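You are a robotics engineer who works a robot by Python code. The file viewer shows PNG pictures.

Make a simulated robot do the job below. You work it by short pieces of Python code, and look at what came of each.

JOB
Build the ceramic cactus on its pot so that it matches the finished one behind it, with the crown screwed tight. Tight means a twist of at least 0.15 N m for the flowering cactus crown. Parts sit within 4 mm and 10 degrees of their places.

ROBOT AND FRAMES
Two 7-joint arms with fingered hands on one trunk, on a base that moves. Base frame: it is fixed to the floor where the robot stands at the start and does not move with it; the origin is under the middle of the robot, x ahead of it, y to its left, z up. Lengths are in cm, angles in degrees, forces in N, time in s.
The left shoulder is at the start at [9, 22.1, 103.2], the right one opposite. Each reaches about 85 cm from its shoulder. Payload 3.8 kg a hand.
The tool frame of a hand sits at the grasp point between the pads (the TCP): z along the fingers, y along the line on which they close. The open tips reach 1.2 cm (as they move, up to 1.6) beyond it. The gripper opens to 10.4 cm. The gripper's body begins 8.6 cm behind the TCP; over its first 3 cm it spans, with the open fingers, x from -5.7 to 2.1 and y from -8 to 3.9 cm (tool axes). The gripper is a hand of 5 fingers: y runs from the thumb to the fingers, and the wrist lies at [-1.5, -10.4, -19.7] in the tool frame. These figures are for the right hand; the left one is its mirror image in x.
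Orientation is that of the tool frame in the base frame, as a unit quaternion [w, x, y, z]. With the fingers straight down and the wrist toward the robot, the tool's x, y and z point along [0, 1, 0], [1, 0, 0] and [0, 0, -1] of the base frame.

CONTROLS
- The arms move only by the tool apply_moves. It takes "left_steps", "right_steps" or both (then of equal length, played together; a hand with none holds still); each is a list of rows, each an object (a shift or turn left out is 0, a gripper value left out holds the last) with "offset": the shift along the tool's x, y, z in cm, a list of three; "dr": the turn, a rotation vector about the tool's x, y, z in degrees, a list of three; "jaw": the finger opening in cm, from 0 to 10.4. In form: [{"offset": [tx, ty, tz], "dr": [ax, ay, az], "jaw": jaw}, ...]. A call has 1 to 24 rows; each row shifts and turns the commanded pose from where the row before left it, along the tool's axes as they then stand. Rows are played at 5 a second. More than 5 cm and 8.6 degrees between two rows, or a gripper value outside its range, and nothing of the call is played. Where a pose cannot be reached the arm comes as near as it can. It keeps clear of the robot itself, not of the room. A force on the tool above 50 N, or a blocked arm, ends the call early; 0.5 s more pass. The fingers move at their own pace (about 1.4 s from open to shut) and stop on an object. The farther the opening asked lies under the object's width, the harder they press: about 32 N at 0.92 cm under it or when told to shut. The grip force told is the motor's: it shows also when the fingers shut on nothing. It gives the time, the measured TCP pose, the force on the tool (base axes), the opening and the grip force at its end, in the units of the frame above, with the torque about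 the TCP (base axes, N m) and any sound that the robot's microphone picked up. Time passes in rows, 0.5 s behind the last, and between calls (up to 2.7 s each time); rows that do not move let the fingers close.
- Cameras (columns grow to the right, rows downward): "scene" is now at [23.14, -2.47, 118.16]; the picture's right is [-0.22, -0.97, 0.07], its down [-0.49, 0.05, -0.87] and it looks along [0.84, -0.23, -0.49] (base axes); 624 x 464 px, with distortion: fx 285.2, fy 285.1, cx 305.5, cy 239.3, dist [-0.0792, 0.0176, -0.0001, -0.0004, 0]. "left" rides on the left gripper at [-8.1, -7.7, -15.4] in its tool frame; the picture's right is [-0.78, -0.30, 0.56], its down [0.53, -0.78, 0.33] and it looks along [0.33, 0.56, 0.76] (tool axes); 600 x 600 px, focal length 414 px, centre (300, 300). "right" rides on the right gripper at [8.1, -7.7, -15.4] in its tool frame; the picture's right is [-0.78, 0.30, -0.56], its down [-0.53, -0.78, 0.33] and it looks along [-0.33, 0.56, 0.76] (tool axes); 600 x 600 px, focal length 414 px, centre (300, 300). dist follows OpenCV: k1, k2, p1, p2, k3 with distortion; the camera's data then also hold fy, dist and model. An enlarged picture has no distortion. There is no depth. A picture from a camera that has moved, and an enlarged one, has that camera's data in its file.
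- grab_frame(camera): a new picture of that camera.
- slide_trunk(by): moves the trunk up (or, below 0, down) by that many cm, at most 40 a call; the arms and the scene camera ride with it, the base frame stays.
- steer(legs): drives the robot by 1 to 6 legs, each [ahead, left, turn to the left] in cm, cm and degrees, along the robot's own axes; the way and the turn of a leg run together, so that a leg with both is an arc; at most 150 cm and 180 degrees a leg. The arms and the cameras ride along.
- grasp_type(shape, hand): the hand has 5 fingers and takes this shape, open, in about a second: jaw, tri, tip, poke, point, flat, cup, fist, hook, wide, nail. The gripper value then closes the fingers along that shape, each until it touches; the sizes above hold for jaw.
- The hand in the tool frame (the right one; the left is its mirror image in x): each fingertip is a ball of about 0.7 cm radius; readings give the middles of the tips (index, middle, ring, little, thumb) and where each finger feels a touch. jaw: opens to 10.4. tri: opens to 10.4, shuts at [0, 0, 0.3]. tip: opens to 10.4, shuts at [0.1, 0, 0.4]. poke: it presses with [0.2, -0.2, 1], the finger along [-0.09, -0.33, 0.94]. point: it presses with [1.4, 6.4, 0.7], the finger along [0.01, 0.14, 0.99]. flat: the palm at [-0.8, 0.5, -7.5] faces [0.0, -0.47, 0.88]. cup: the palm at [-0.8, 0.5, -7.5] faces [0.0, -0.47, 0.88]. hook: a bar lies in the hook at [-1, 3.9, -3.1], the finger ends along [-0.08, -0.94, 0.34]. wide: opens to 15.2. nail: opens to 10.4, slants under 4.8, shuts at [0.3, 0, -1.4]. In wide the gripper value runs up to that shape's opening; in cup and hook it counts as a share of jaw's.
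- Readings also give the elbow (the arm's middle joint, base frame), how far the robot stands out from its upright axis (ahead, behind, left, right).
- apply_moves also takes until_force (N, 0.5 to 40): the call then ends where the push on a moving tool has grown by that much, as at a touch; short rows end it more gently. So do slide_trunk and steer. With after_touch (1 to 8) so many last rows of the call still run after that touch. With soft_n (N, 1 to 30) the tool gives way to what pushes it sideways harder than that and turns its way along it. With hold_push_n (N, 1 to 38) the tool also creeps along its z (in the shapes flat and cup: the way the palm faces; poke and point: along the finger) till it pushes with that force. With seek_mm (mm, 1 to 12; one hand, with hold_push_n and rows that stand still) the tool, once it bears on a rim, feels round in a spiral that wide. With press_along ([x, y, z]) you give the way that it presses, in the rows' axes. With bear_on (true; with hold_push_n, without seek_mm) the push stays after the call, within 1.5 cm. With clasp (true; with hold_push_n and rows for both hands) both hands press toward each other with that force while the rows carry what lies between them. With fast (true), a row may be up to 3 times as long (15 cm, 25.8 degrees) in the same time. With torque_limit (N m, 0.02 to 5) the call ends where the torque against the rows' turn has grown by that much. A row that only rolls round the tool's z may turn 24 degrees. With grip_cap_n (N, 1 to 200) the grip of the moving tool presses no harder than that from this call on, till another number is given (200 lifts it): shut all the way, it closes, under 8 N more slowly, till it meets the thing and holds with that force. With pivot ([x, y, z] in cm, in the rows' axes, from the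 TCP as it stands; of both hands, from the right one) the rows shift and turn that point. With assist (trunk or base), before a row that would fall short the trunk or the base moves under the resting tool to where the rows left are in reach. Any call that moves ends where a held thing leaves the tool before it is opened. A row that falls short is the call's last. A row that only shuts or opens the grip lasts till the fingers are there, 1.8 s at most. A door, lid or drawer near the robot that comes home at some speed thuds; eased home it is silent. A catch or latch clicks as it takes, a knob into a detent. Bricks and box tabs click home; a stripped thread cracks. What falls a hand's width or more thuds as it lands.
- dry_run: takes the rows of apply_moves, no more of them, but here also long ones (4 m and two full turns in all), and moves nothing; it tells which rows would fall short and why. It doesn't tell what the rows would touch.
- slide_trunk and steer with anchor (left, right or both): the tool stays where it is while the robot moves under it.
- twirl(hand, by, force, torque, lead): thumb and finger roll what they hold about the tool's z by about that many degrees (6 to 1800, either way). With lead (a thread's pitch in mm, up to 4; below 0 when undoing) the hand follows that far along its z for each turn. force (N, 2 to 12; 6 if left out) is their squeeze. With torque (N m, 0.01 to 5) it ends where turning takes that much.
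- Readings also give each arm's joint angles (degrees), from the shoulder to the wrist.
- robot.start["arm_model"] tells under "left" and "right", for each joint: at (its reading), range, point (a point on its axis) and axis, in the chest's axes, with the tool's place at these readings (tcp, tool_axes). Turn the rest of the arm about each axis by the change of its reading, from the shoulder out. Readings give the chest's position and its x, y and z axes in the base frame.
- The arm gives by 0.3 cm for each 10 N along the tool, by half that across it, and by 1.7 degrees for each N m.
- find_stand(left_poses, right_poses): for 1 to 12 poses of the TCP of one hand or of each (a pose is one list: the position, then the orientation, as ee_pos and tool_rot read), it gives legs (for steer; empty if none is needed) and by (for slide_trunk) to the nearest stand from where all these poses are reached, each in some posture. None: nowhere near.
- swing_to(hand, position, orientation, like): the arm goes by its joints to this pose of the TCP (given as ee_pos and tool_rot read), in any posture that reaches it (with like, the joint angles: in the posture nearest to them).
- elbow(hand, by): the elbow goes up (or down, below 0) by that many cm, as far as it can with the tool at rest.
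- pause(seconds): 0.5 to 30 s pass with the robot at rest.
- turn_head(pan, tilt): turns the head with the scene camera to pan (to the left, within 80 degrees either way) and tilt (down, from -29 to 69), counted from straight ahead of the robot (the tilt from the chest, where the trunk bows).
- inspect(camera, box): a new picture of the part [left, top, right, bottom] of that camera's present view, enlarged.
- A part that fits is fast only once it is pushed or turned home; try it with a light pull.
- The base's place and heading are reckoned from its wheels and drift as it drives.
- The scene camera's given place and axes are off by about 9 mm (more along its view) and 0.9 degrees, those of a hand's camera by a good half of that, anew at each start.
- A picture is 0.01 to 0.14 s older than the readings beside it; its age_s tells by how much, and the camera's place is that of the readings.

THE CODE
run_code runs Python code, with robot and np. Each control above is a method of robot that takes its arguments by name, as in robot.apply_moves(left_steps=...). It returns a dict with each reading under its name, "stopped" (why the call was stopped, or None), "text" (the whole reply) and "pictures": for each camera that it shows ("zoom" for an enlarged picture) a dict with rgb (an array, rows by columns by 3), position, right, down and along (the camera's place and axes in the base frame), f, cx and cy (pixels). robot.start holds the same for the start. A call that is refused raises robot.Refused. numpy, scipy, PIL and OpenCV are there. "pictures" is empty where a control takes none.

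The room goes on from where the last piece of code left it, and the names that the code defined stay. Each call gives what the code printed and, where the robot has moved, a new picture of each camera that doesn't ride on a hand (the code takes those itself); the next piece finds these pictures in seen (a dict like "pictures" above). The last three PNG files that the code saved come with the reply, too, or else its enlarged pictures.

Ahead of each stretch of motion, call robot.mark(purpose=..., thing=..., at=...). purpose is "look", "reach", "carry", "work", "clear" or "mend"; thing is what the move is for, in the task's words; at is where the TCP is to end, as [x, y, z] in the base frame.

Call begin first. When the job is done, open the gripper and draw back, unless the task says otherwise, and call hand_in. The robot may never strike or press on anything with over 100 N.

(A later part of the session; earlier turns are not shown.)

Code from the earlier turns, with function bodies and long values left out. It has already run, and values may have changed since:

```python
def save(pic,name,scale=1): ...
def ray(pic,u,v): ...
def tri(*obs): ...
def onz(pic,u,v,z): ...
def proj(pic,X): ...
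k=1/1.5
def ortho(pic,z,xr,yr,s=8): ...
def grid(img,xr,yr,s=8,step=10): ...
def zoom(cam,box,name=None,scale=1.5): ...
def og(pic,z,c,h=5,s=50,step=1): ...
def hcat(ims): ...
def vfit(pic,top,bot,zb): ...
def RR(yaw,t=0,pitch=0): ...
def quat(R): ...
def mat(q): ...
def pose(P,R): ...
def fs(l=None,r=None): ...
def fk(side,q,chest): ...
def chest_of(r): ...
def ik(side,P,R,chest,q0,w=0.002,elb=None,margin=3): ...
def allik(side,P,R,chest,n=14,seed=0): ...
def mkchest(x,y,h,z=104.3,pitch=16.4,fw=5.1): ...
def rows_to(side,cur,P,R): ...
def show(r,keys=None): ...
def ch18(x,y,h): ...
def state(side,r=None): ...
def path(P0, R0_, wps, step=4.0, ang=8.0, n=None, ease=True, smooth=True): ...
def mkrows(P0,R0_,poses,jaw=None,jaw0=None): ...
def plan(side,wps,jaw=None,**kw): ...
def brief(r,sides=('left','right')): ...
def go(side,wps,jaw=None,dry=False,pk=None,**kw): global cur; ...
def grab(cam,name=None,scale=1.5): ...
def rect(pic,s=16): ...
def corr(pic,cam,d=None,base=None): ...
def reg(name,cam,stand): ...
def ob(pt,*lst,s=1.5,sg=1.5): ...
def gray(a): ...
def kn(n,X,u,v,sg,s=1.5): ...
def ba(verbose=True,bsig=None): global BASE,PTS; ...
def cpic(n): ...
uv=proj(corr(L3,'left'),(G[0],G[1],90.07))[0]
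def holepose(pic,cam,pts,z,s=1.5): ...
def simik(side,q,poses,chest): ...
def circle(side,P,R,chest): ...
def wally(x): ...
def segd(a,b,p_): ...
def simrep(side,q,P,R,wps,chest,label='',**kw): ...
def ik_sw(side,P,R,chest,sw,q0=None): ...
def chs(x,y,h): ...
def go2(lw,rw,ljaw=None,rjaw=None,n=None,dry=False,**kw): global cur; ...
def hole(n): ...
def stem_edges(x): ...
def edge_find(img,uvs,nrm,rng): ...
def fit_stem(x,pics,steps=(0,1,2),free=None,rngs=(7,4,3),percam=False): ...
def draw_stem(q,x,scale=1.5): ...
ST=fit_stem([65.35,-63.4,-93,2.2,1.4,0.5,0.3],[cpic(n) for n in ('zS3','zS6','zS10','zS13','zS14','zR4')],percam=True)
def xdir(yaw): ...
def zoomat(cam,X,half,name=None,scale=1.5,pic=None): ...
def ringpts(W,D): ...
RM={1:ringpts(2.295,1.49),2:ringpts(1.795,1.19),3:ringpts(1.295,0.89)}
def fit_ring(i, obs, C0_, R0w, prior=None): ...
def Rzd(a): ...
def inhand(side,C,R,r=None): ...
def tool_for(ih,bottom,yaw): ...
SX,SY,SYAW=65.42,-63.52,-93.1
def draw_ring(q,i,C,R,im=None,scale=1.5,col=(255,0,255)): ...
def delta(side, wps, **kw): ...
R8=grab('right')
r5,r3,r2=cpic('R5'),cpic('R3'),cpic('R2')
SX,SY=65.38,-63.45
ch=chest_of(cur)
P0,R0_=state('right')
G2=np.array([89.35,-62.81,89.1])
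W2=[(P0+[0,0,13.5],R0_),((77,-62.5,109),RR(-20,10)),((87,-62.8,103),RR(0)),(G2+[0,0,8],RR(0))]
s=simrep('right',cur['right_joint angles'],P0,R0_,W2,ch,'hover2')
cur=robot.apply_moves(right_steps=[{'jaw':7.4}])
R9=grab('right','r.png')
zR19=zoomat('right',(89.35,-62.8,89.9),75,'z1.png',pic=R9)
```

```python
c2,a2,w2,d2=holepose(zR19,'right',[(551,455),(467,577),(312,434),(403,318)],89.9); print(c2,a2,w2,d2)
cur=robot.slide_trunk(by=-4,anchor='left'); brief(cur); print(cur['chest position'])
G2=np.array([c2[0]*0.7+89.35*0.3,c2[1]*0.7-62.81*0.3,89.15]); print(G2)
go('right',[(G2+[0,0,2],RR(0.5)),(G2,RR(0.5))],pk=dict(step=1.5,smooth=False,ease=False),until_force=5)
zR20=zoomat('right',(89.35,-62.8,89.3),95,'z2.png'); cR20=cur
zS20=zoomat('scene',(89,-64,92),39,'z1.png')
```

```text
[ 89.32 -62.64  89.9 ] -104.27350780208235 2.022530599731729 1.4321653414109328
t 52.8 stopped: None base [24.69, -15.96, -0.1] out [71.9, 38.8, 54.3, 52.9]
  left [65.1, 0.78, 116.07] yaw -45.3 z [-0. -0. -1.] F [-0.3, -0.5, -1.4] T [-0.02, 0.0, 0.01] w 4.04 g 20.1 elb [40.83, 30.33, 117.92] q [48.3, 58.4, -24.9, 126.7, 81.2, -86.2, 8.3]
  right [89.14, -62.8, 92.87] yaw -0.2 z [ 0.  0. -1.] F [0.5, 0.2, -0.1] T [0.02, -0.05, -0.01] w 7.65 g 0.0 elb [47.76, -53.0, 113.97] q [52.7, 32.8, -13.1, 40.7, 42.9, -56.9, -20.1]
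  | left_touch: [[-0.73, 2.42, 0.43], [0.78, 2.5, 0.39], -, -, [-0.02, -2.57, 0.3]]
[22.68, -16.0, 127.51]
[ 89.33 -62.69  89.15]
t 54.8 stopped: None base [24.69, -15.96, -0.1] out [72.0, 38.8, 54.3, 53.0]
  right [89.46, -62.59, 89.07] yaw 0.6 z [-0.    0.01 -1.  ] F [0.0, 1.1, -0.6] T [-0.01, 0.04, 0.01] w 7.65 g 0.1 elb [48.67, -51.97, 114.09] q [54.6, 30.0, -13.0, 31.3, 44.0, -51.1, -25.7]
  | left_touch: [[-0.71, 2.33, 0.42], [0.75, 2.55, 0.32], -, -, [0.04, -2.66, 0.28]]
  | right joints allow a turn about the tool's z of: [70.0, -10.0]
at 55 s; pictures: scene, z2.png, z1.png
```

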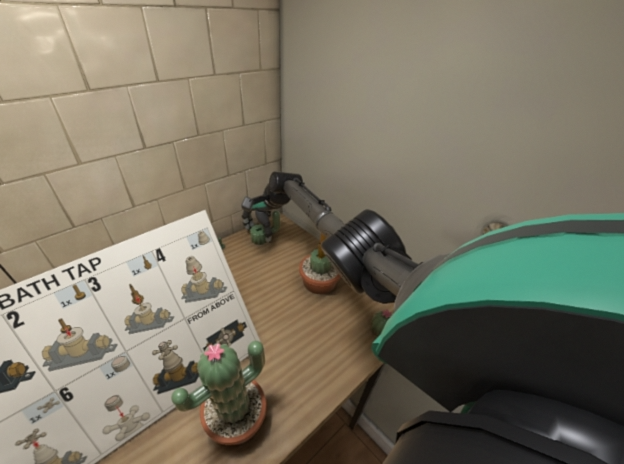

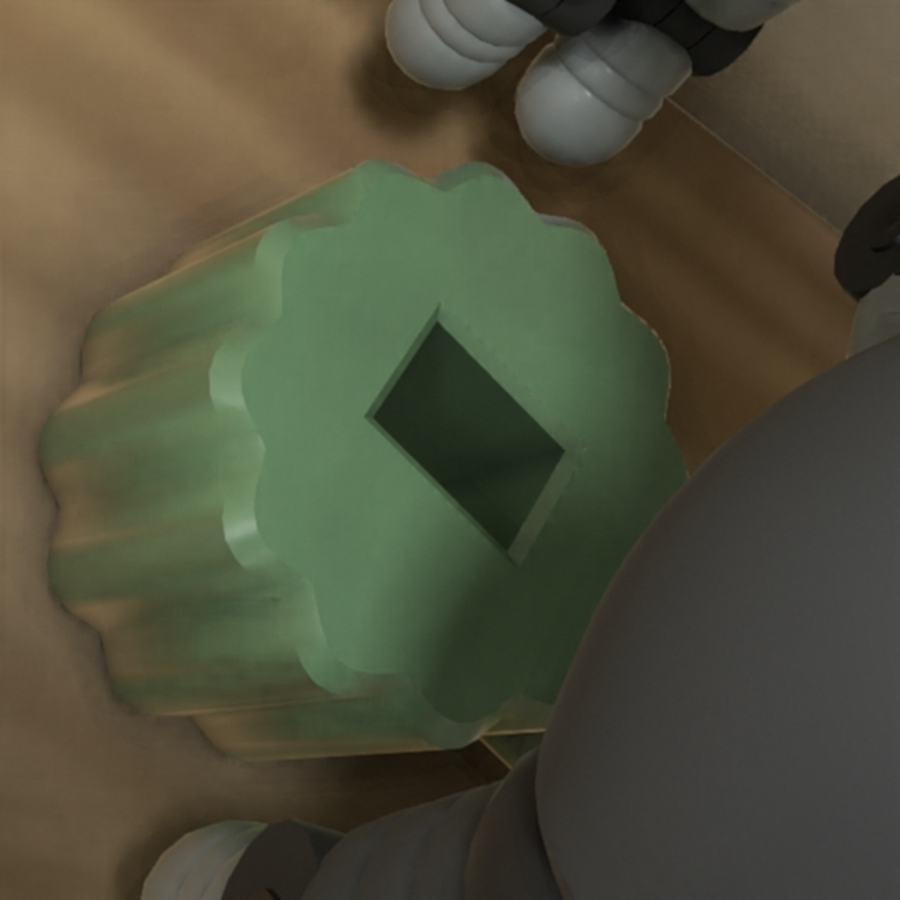

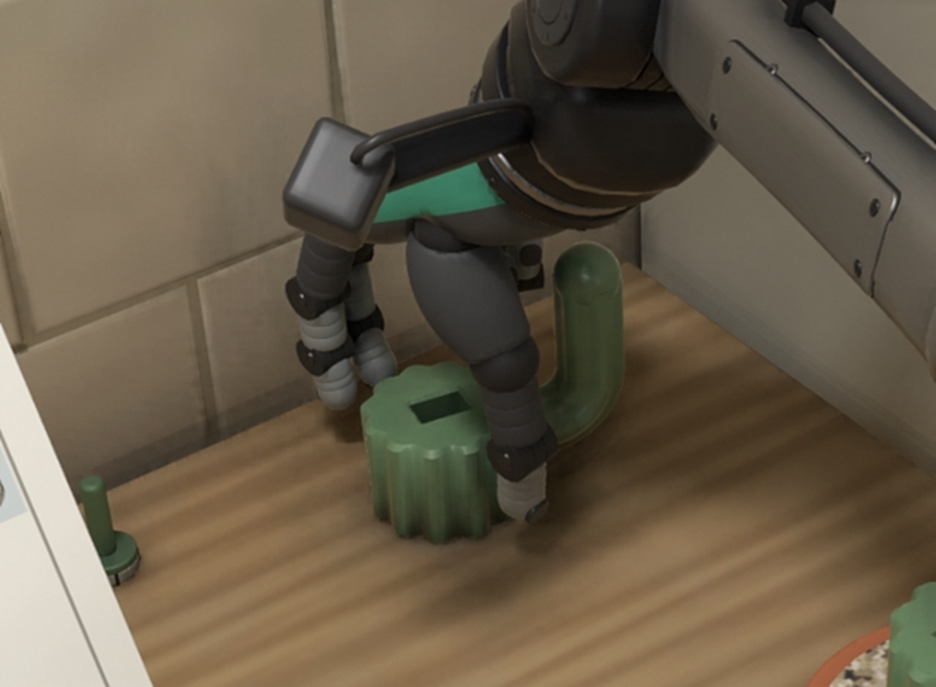

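```python
print(holepose(zR20,'right',[(583,450),(518,568),(364,417),(440,303)],89.9))
cur=robot.apply_moves(right_steps=[{'jaw':0}],grip_cap_n=22); brief(cur,('right',)); print(cur['right_fingertips'])
zR21=zoomat('right',(89.35,-62.8,89.3),95,'z1.png'); cR21=cur
```

```text
(array([ 89.36, -62.69,  89.9 ]), np.float64(-104.53373669016801), np.float64(2.0160057299477687), np.float64(1.3841979938519988))
t 57.1 stopped: None base [24.69, -15.96, -0.1] out [71.1, 38.8, 54.3, 53.0]
  right [89.47, -62.6, 89.06] yaw 0.6 z [-0.    0.01 -1.  ] F [-0.4, -0.4, -0.3] T [0.01, 0.02, -0.02] w 4.06 g 21.8 elb [48.67, -51.97, 114.09] q [54.6, 30.0, -13.0, 31.3, 43.9, -51.0, -25.7]
  | left_mean force: [0.07, 0.05, -1.95]
  | left_touch: [[-0.77, 2.39, 0.32], [0.73, 2.56, 0.45], -, -, [-0.14, -2.61, 0.31]]
  | right_mean force: [0.17, 0.08, -0.01]
  | right_touch: [[0.69, 2.25, 0.4], [-0.89, 2.25, 0.4], -, -, [-0.07, -2.76, 0.36]]
  | right joints allow a turn about the tool's z of: [70.0, -10.0]
[[0.86, 2.6, 0.43], [-1.03, 2.62, 0.35], [-2.5, -0.74, -6.1], [-3.53, -0.78, -6.66], [-0.01, -3.29, 0.32]]
at 57 s; pictures: scene, z1.png
```

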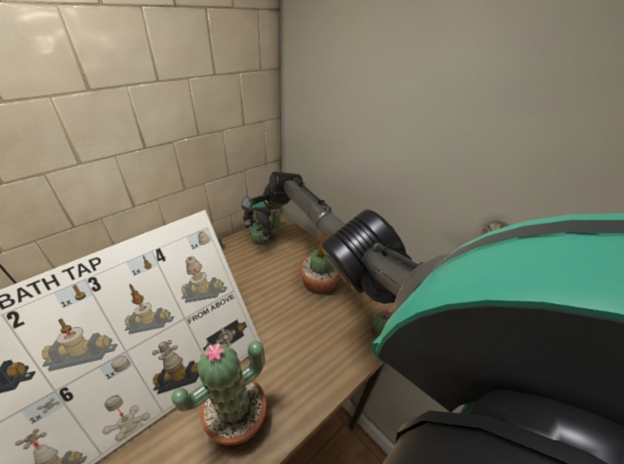

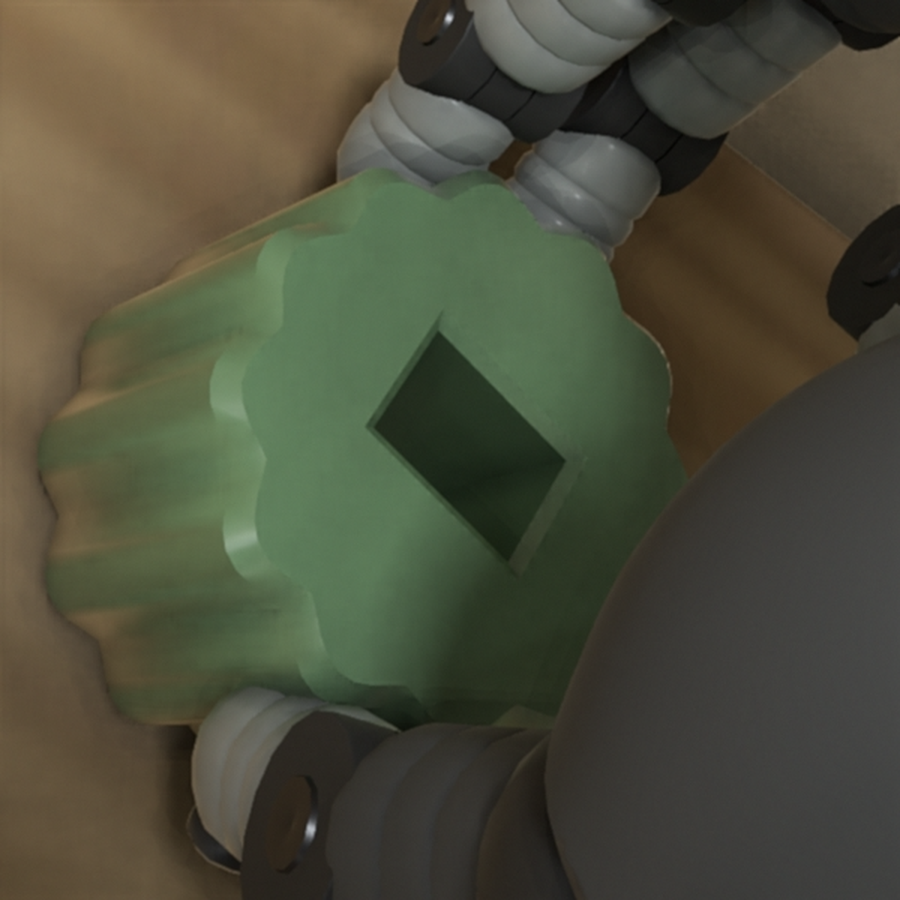

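```python
c2,a2,_,_=holepose(zR21,'right',[(584,459),(518,577),(365,426),(443,311)],89.9); print(c2,a2)
IH2=inhand('right',c2,Rzd(a2)); print(IH2[0])
Pt,Rt=tool_for(IH2,(SX,SY,105.9),SYAW); print(Pt)
robot.mark(purpose='carry',thing='long-arm cactus ring',at=tool_for(IH2,(SX,SY,95.3),SYAW)[0].tolist())
P0,R0_=state('right')
W=[(P0+[-0.7,0,10],R0_),((77,-63,Pt[2]+0.5),Rt),(Pt,Rt)]
simrep('right',cur['right_joint angles'],P0,R0_,W,chest_of(cur),'over2')
go('right',W,pk=dict(step=3.3))
R10=grab('right','r.png'); cR10=cur
zR22=zoomat('right',(SX,SY,109.2),95,'z1.png',pic=R10)
zS21=zoomat('scene',(SX,SY,104),42,'z2.png')
```

```text
[ 89.29 -62.73  89.9 ] -104.9963715205792
[-0.12 -0.18 -0.84]
[ 65.53 -63.29 109.02]
over2 n 11 maxerr 0.00 q [  5.  47.  34. 109.  63. -95. -16.] elb [ 30. -61. 109.] elbow-wall 13.7 wrist-wall 9.2 forearm-stem 8.4 arm-model 24.1 minElbZ 109 j6min -95
t 60.2 stopped: None base [24.69, -15.96, -0.1] out [47.5, 38.8, 54.3, 55.2]
  right [65.64, -63.19, 109.13] yaw 12.5 z [ 0.  0. -1.] F [-0.2, -0.3, -1.2] T [0.04, 0.0, -0.01] w 3.93 g 21.9 elb [30.04, -60.9, 109.78] q [4.0, 49.0, 33.5, 109.0, 64.0, -94.0, -15.4]
  | left_touch: [[-0.84, 2.41, 0.44], [0.81, 2.53, 0.41], -, -, [-0.09, -2.63, 0.35]]
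  | right_touch: [[0.85, 2.14, 0.43], [-0.8, 2.3, 0.39], -, -, [-0.03, -2.82, 0.26]]
  | right joints allow a turn about the tool's z of: [90.0, -90.0]
at 60 s; pictures: scene, r.png, z1.png, z2.png
```

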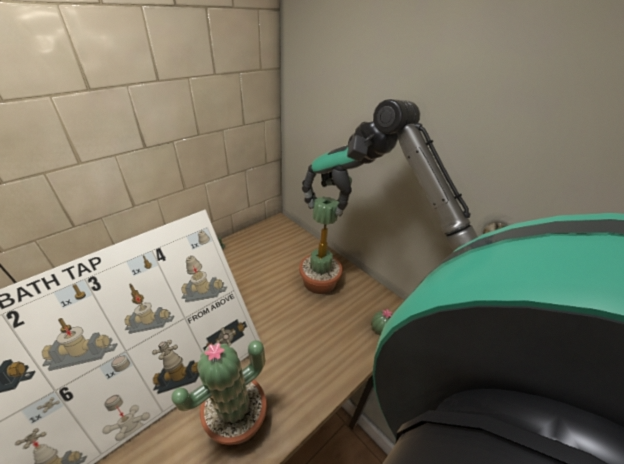

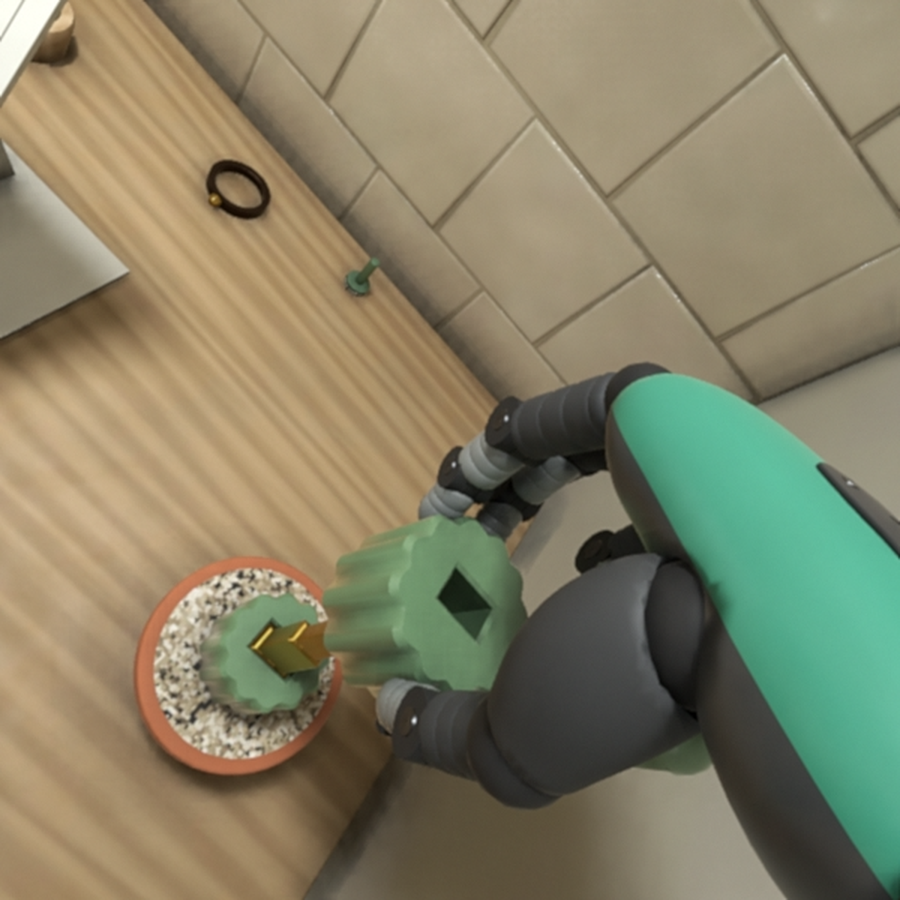

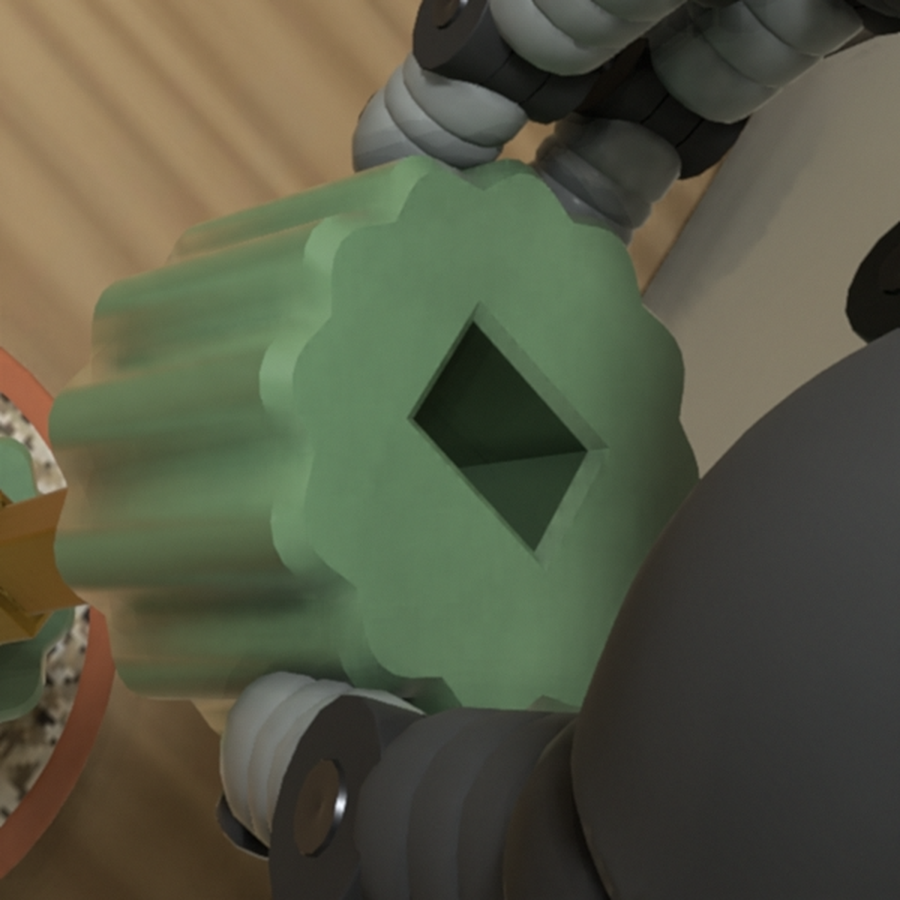

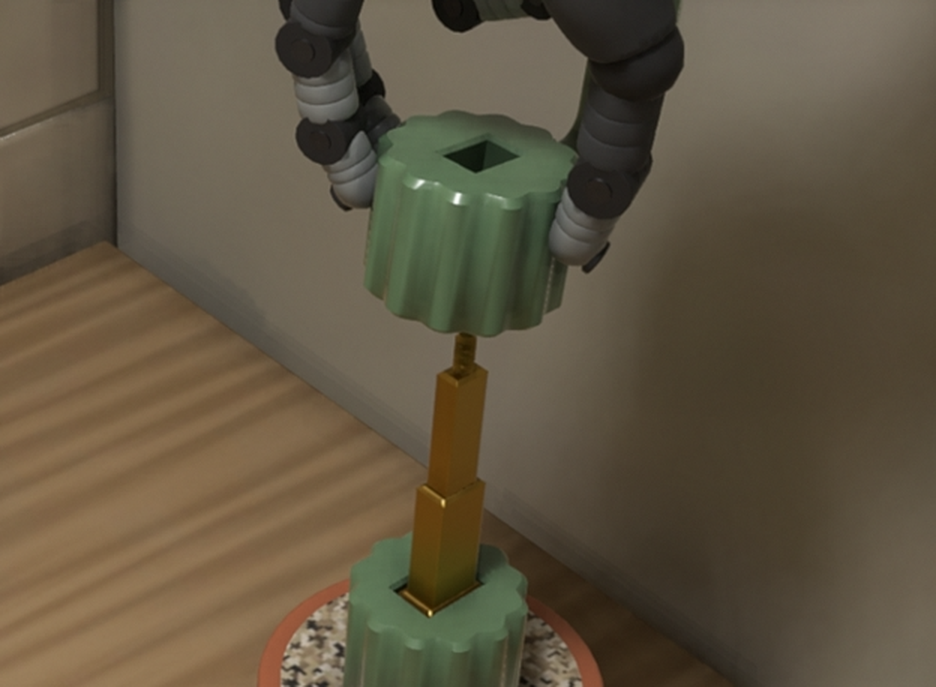

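```python
P0,R0_=state('right'); q=corr(zR22,'right'); qs=corr(zS21,'scene')
Cp,Rp=P0+R0_@IH2[0],R0_@IH2[1]
o22=[('oA',479,301),('oB',609,447),('oC',540,564),('oD',407,418),('iA',473,321),('iB',588,451),('iC',534,549),('iD',413,418)]
C2,Rr2=fit_ring(2,[(q,o22)],Cp,Rp)
print({n:(proj(q,C2+Rr2@RM[2][n])[0]*1.5).round(0).tolist() for n in RM[2] if n[0] in 'nr'})
print({n:(proj(qs,C2+Rr2@RM[2][n])[0]*1.5).round(0).tolist() for n in RM[2] if n[0] in 'or'})
draw_ring(q,2,C2,Rr2).save('a.png'); draw_ring(qs,2,C2,Rr2,draw_stem(qs,ST,2),2).save('b.png')
```

```text
ring top [ 65.76 -63.75 109.54] bottom [ 65.73 -63.37 105.6 ] yaw -91.8 tilt [ 0.43 -5.51] rms 0.77
{'n0': [675.0, 539.0], 'n1': [681.0, 418.0], 'n2': [645.0, 305.0], 'n3': [574.0, 223.0], 'n4': [484.0, 191.0], 'n5': [394.0, 222.0], 'n6': [329.0, 316.0], 'n7': [312.0, 450.0], 'n8': [352.0, 584.0], 'n9': [438.0, 673.0], 'n10': [540.0, 691.0], 'n11': [626.0, 639.0], 'r0': [438.0, 630.0], 'r1': [474.0, 512.0], 'r2': [461.0, 387.0], 'r3': [404.0, 284.0], 'r4': [313.0, 224.0], 'r5': [208.0, 224.0], 'r6': [113.0, 290.0], 'r7': [59.0, 414.0], 'r8': [66.0, 560.0], 'r9': [136.0, 680.0], 'r10': [245.0, 736.0], 'r11': [356.0, 715.0]}
{'oA': [434.0, 159.0], 'oB': [487.0, 140.0], 'oC': [527.0, 162.0], 'oD': [474.0, 182.0], 'r0': [527.0, 259.0], 'r1': [482.0, 242.0], 'r2': [432.0, 237.0], 'r3': [388.0, 245.0], 'r4': [362.0, 264.0], 'r5': [362.0, 291.0], 'r6': [388.0, 318.0], 'r7': [435.0, 337.0], 'r8': [490.0, 342.0], 'r9': [535.0, 332.0], 'r10': [559.0, 311.0], 'r11': [555.0, 284.0]}
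at 60 s; pictures: a.png, b.png
```

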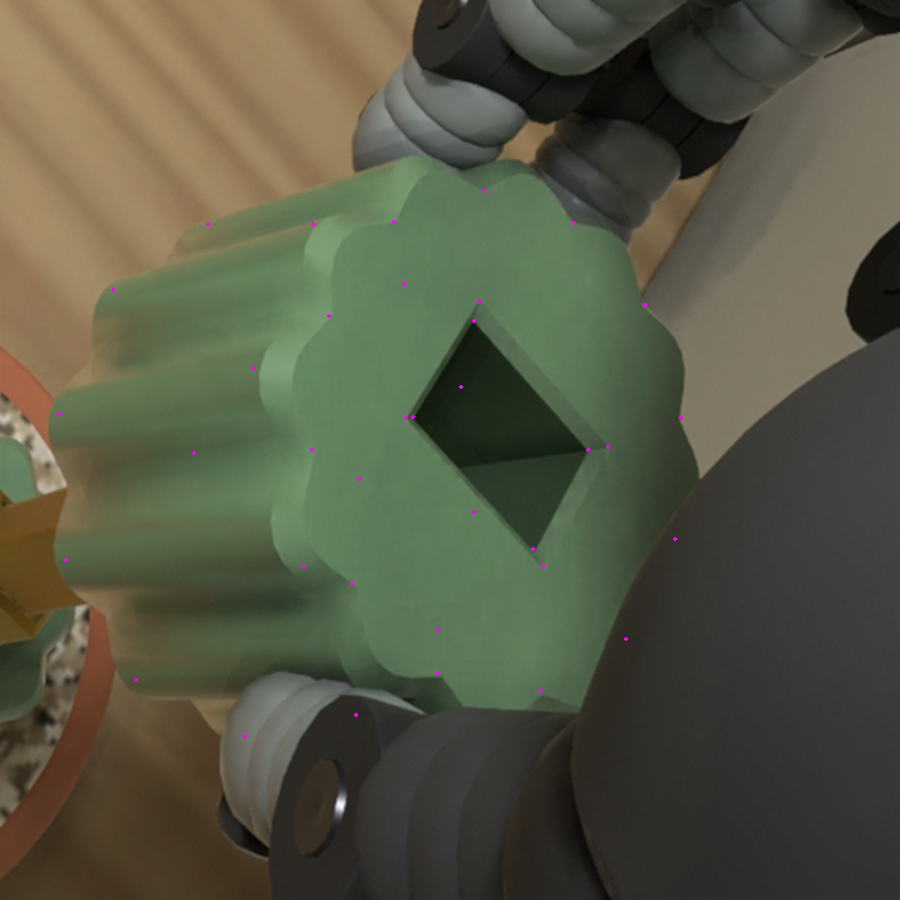

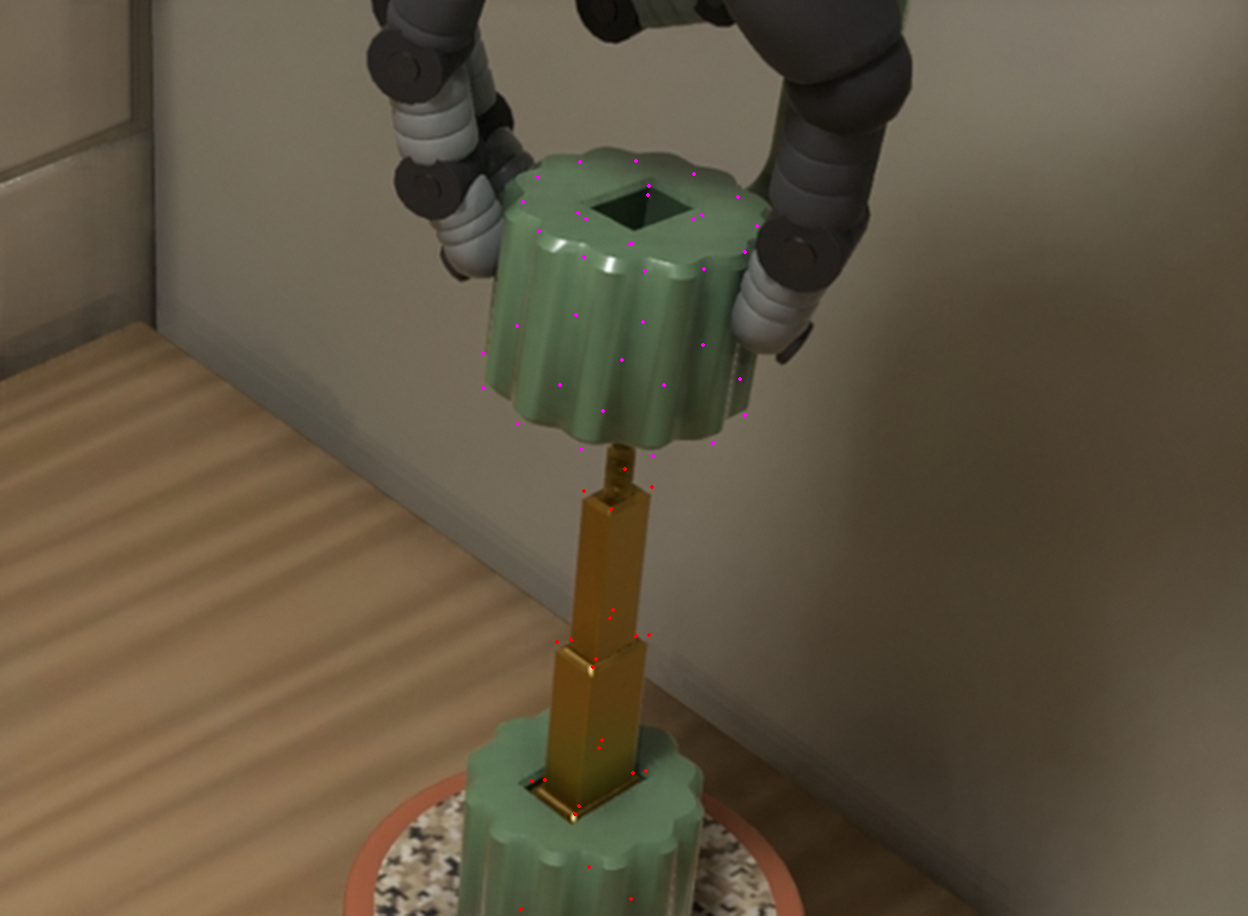

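```python
q21=corr(zR21,'right')
print({n:(proj(q21,c2+Rzd(a2)@RM[2][n])[0]*1.5).round(0).tolist() for n in ('r6','r7','r8','r9','n1','n2','n3','n4','n5','n6','n7','n8','n9')})
o22n=o22+[('n1',679,418),('n2',641,304),('n3',573,221),('n4',485,190),('n5',397,221),('n6',331,316),('n7',313,453),('n8',356,586),('n9',441,678),('n10',543,696)]
C2,Rr2=fit_ring(2,[(q,o22n)],Cp,Rp)
o22r=o22n+[('r6',104,291),('r7',50,418),('r8',57,562),('r9',128,684)]
C2,Rr2=fit_ring(2,[(q,o22r)],Cp,Rp)
C2b,Rr2b=fit_ring(2,[(q,o22r),(qs,[('iA',443,157),('iB',486,141),('iC',518,157),('r7',440,332),('r8',490,336),('r6',392,314),('r9',533,326)])],Cp,Rp)
zR23=zoomat('right',(SX,SY,97),50,'z1.png',pic=R10)
draw_ring(qs,2,C2,Rr2,draw_stem(qs,ST,2),2).save('b.png'); draw_stem(corr(zR23,'right'),ST).save('a.png')
```

```text
{'r6': [93.0, 321.0], 'r7': [37.0, 444.0], 'r8': [46.0, 591.0], 'r9': [121.0, 714.0], 'n1': [667.0, 430.0], 'n2': [625.0, 314.0], 'n3': [546.0, 231.0], 'n4': [446.0, 199.0], 'n5': [349.0, 229.0], 'n6': [279.0, 322.0], 'n7': [262.0, 457.0], 'n8': [307.0, 594.0], 'n9': [402.0, 687.0]}
ring top [ 65.67 -63.68 109.69] bottom [ 65.58 -63.23 105.76] yaw -91.5 tilt [ 1.31 -6.61] rms 0.90
ring top [ 65.67 -63.68 109.69] bottom [ 65.58 -63.23 105.76] yaw -91.5 tilt [ 1.33 -6.56] rms 0.83
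ring top [ 65.65 -63.67 109.73] bottom [ 65.56 -63.21 105.8 ] yaw -91.5 tilt [ 1.35 -6.59] rms 1.04
at 60 s; pictures: z1.png, b.png, a.png
```

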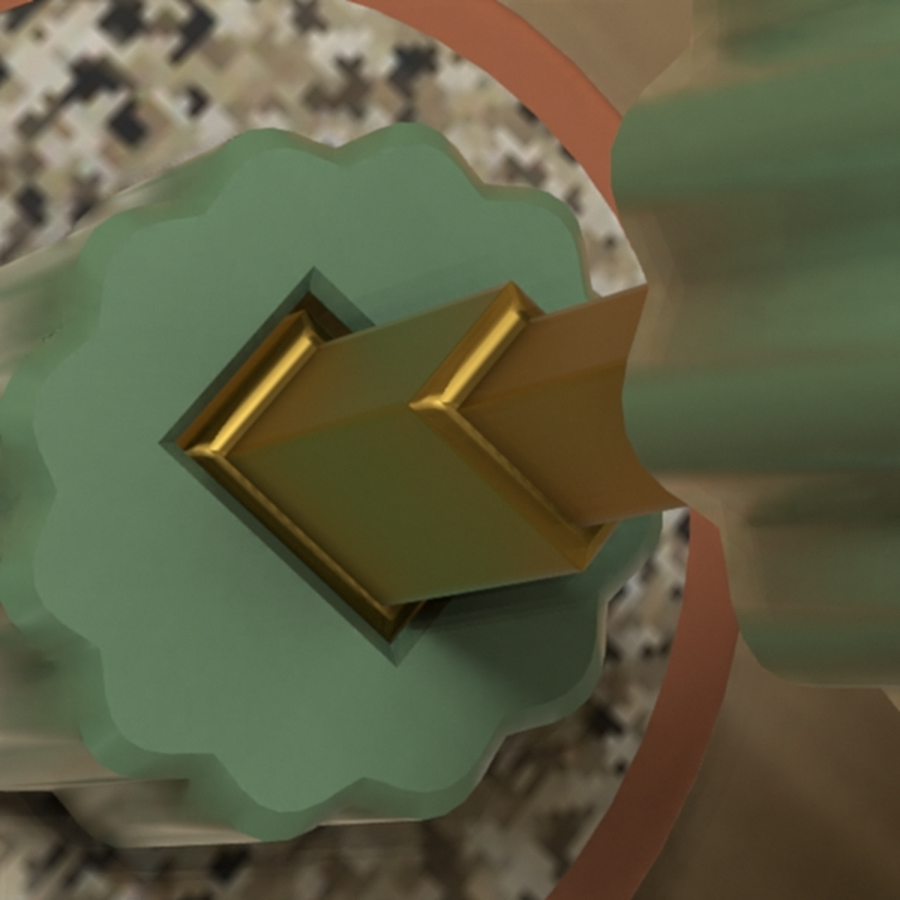

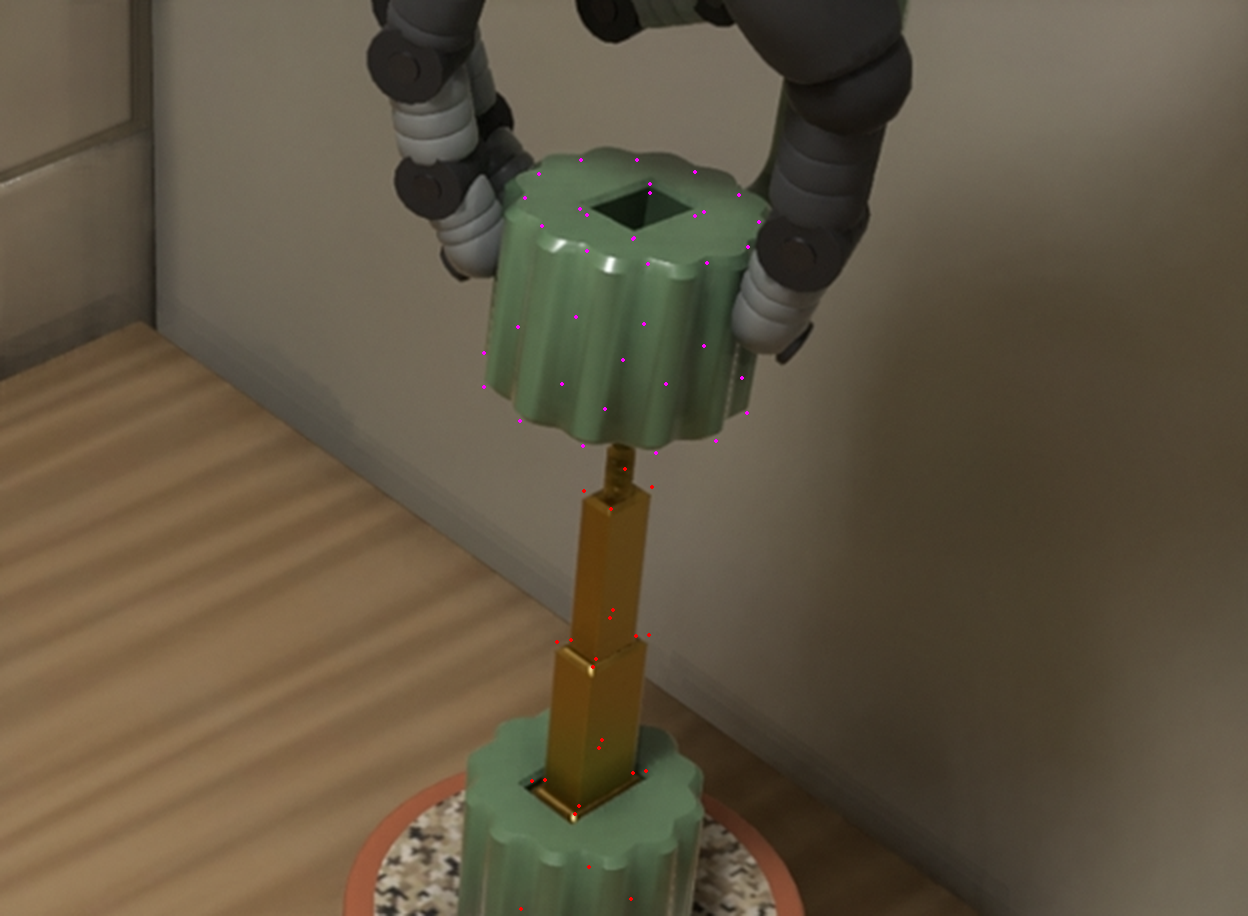

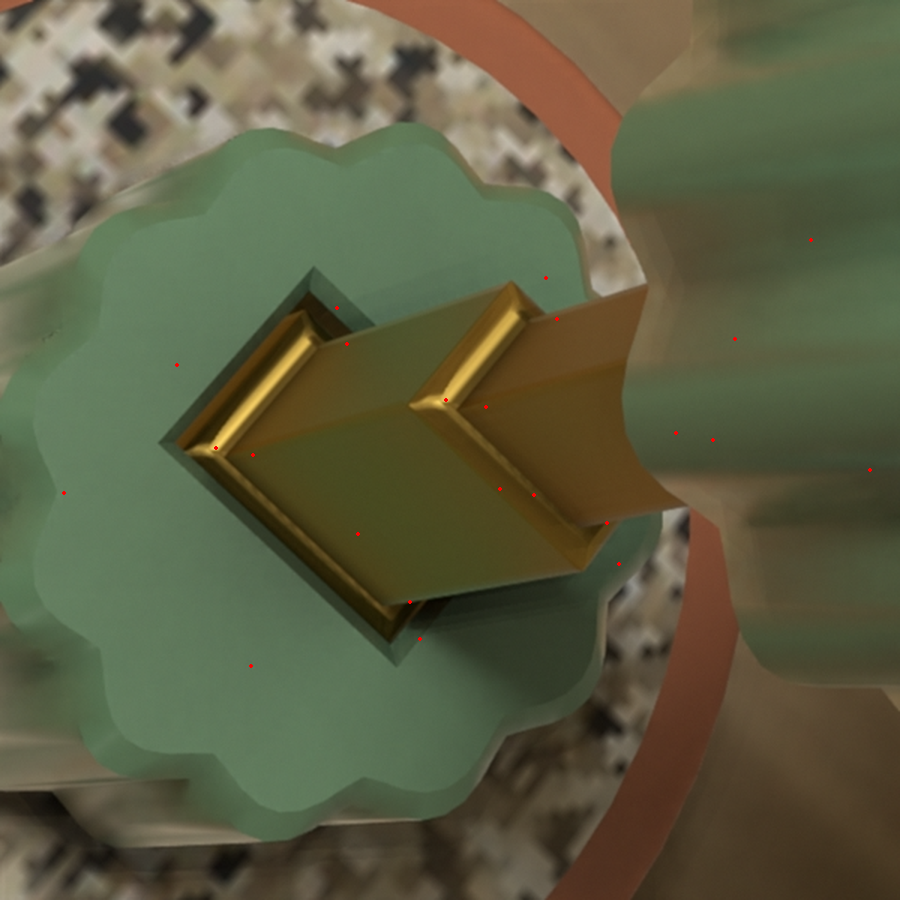

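```python
zL8=zoom('left',[uv[0]-90,uv[1]-90,uv[0]+90,uv[1]+90],'z1.png'); cL8=cur
```

```text
at 60 s; pictures: z1.png
```

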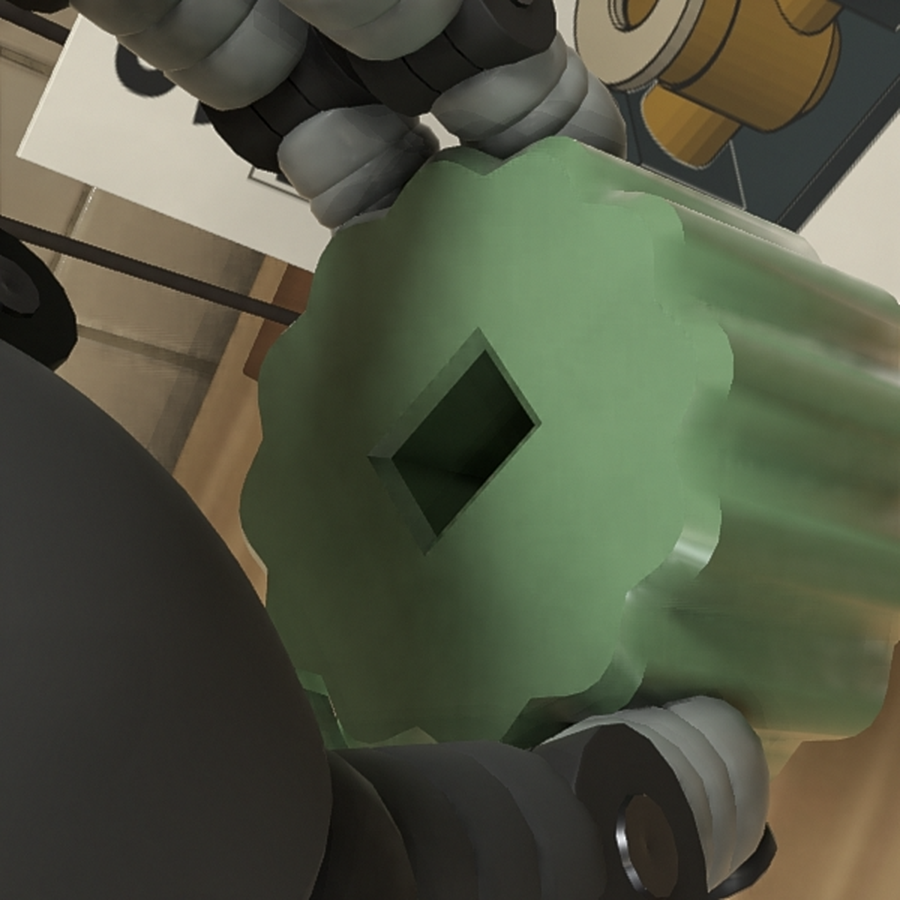

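```python
IH2=inhand('right',C2,Rr2); print(IH2[0])
tx,ty=65.34,-63.36
go('right',[tool_for(IH2,(tx,ty,105.2),SYAW),tool_for(IH2,(tx,ty,104.9),SYAW),tool_for(IH2,(tx,ty,100.2),SYAW)],pk=dict(step=0.9,ang=3.5,smooth=False,ease=False),until_force=3.5)
R11=grab('right'); zR24=zoomat('right',(SX,SY,103),95,'z1.png',pic=R11); cR11=cur
zS22=zoomat('scene',(SX,SY,101),42,'z2.png')
```

```text
[-0.49 -0.08 -0.56]
t 63.2 stopped: None base [24.69, -15.96, -0.1] out [47.0, 38.8, 54.3, 52.0]
  right [65.26, -63.03, 103.56] yaw 11.0 z [ 0.02 -0.12 -0.99] F [0.3, -0.7, -2.2] T [0.08, 0.07, -0.02] w 3.9 g 21.7 elb [26.58, -59.31, 106.99] q [-5.0, 43.2, 33.0, 114.8, 53.9, -86.1, -17.4]
  | left_touch: [[-0.67, 2.29, 0.46], [0.84, 2.5, 0.37], -, -, [0.01, -2.57, 0.29]]
  | right_touch: [[0.73, 1.98, 0.37], [-0.88, 2.3, 0.38], -, -, [0.06, -2.89, 0.38]]
  | right joints allow a turn about the tool's z of: [250.0, -170.0]
at 63 s; pictures: scene, z1.png, z2.png
```

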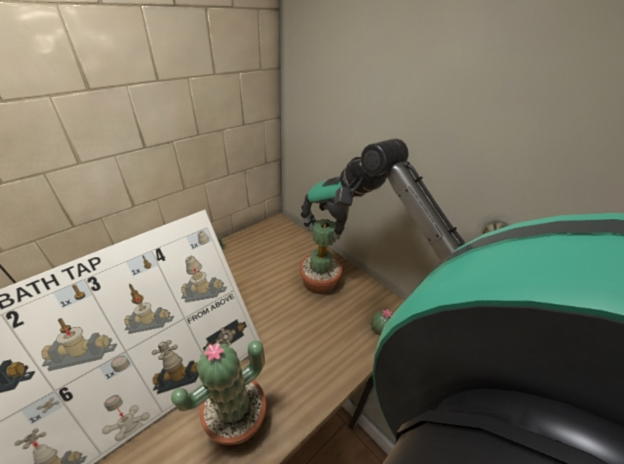

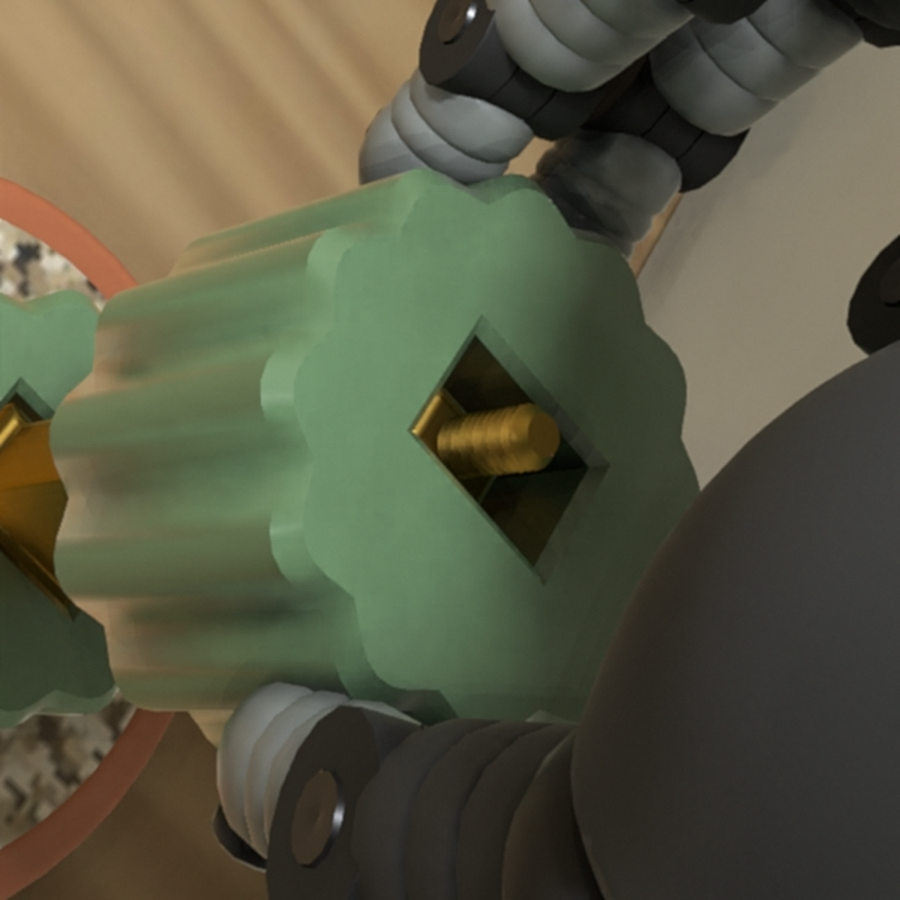

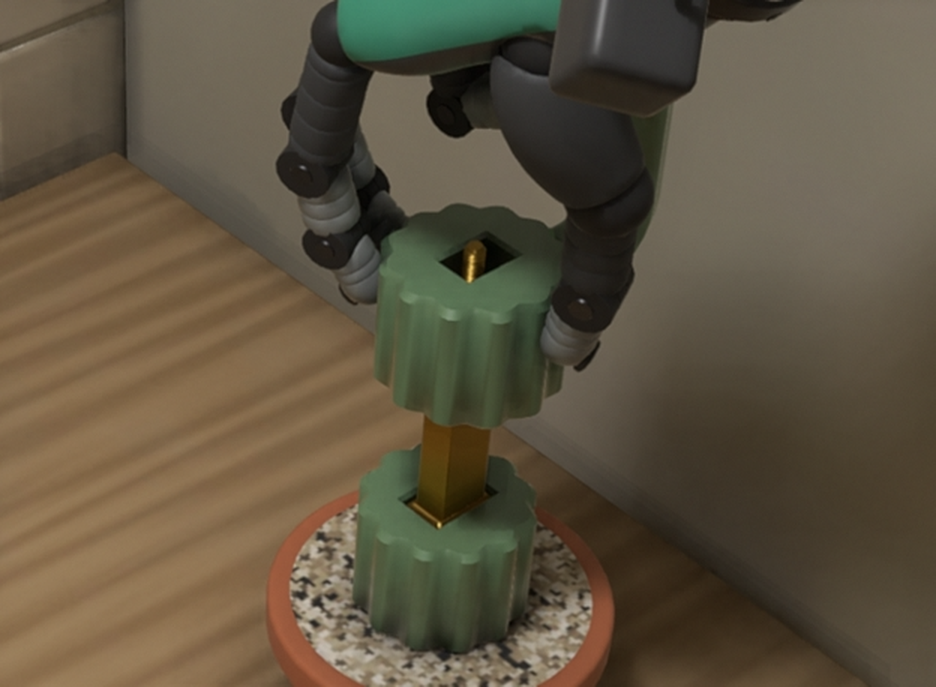

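```python
P0,R0_=state('right'); q=corr(zR24,'right'); qs=corr(zS22,'scene')
o24=[('oA',482,315),('oB',610,465),('oC',542,582),('oD',408,431),('iA',476,335),('iB',589,467),('iC',534,567),('iD',415,431),('n1',681,437),('n2',644,323),('n3',575,239),('n4',488,205),('n6',335,329),('n7',313,467),('n8',356,600),('n9',441,692),('r7',51,430),('r8',56,574),('r9',126,696)]
C2,Rr2=fit_ring(2,[(q,o24)],P0+R0_@IH2[0],R0_@IH2[1])
print('tip',[onz(q,542*k,436*k,zz) for zz in (104.45,104.55)], tri((q,542*k,436*k),(qs,476*k,244*k)))
draw_ring(q,2,C2,Rr2,draw_stem(q,ST)).save('a.png'); draw_ring(qs,2,C2,Rr2,draw_stem(qs,ST,2),2).save('b.png')
```

```text
ring top [ 65.21 -63.37 104.08] bottom [ 65.2  -63.38 100.12] yaw -93.9 tilt [0.2  0.04] rms 0.78
tip [array([ 65.3 , -63.35, 104.45]), array([ 65.23, -63.28, 104.55])] (array([ 65.17, -63.21, 104.66]), [0.01, 0.01])
at 63 s; pictures: a.png, b.png
```

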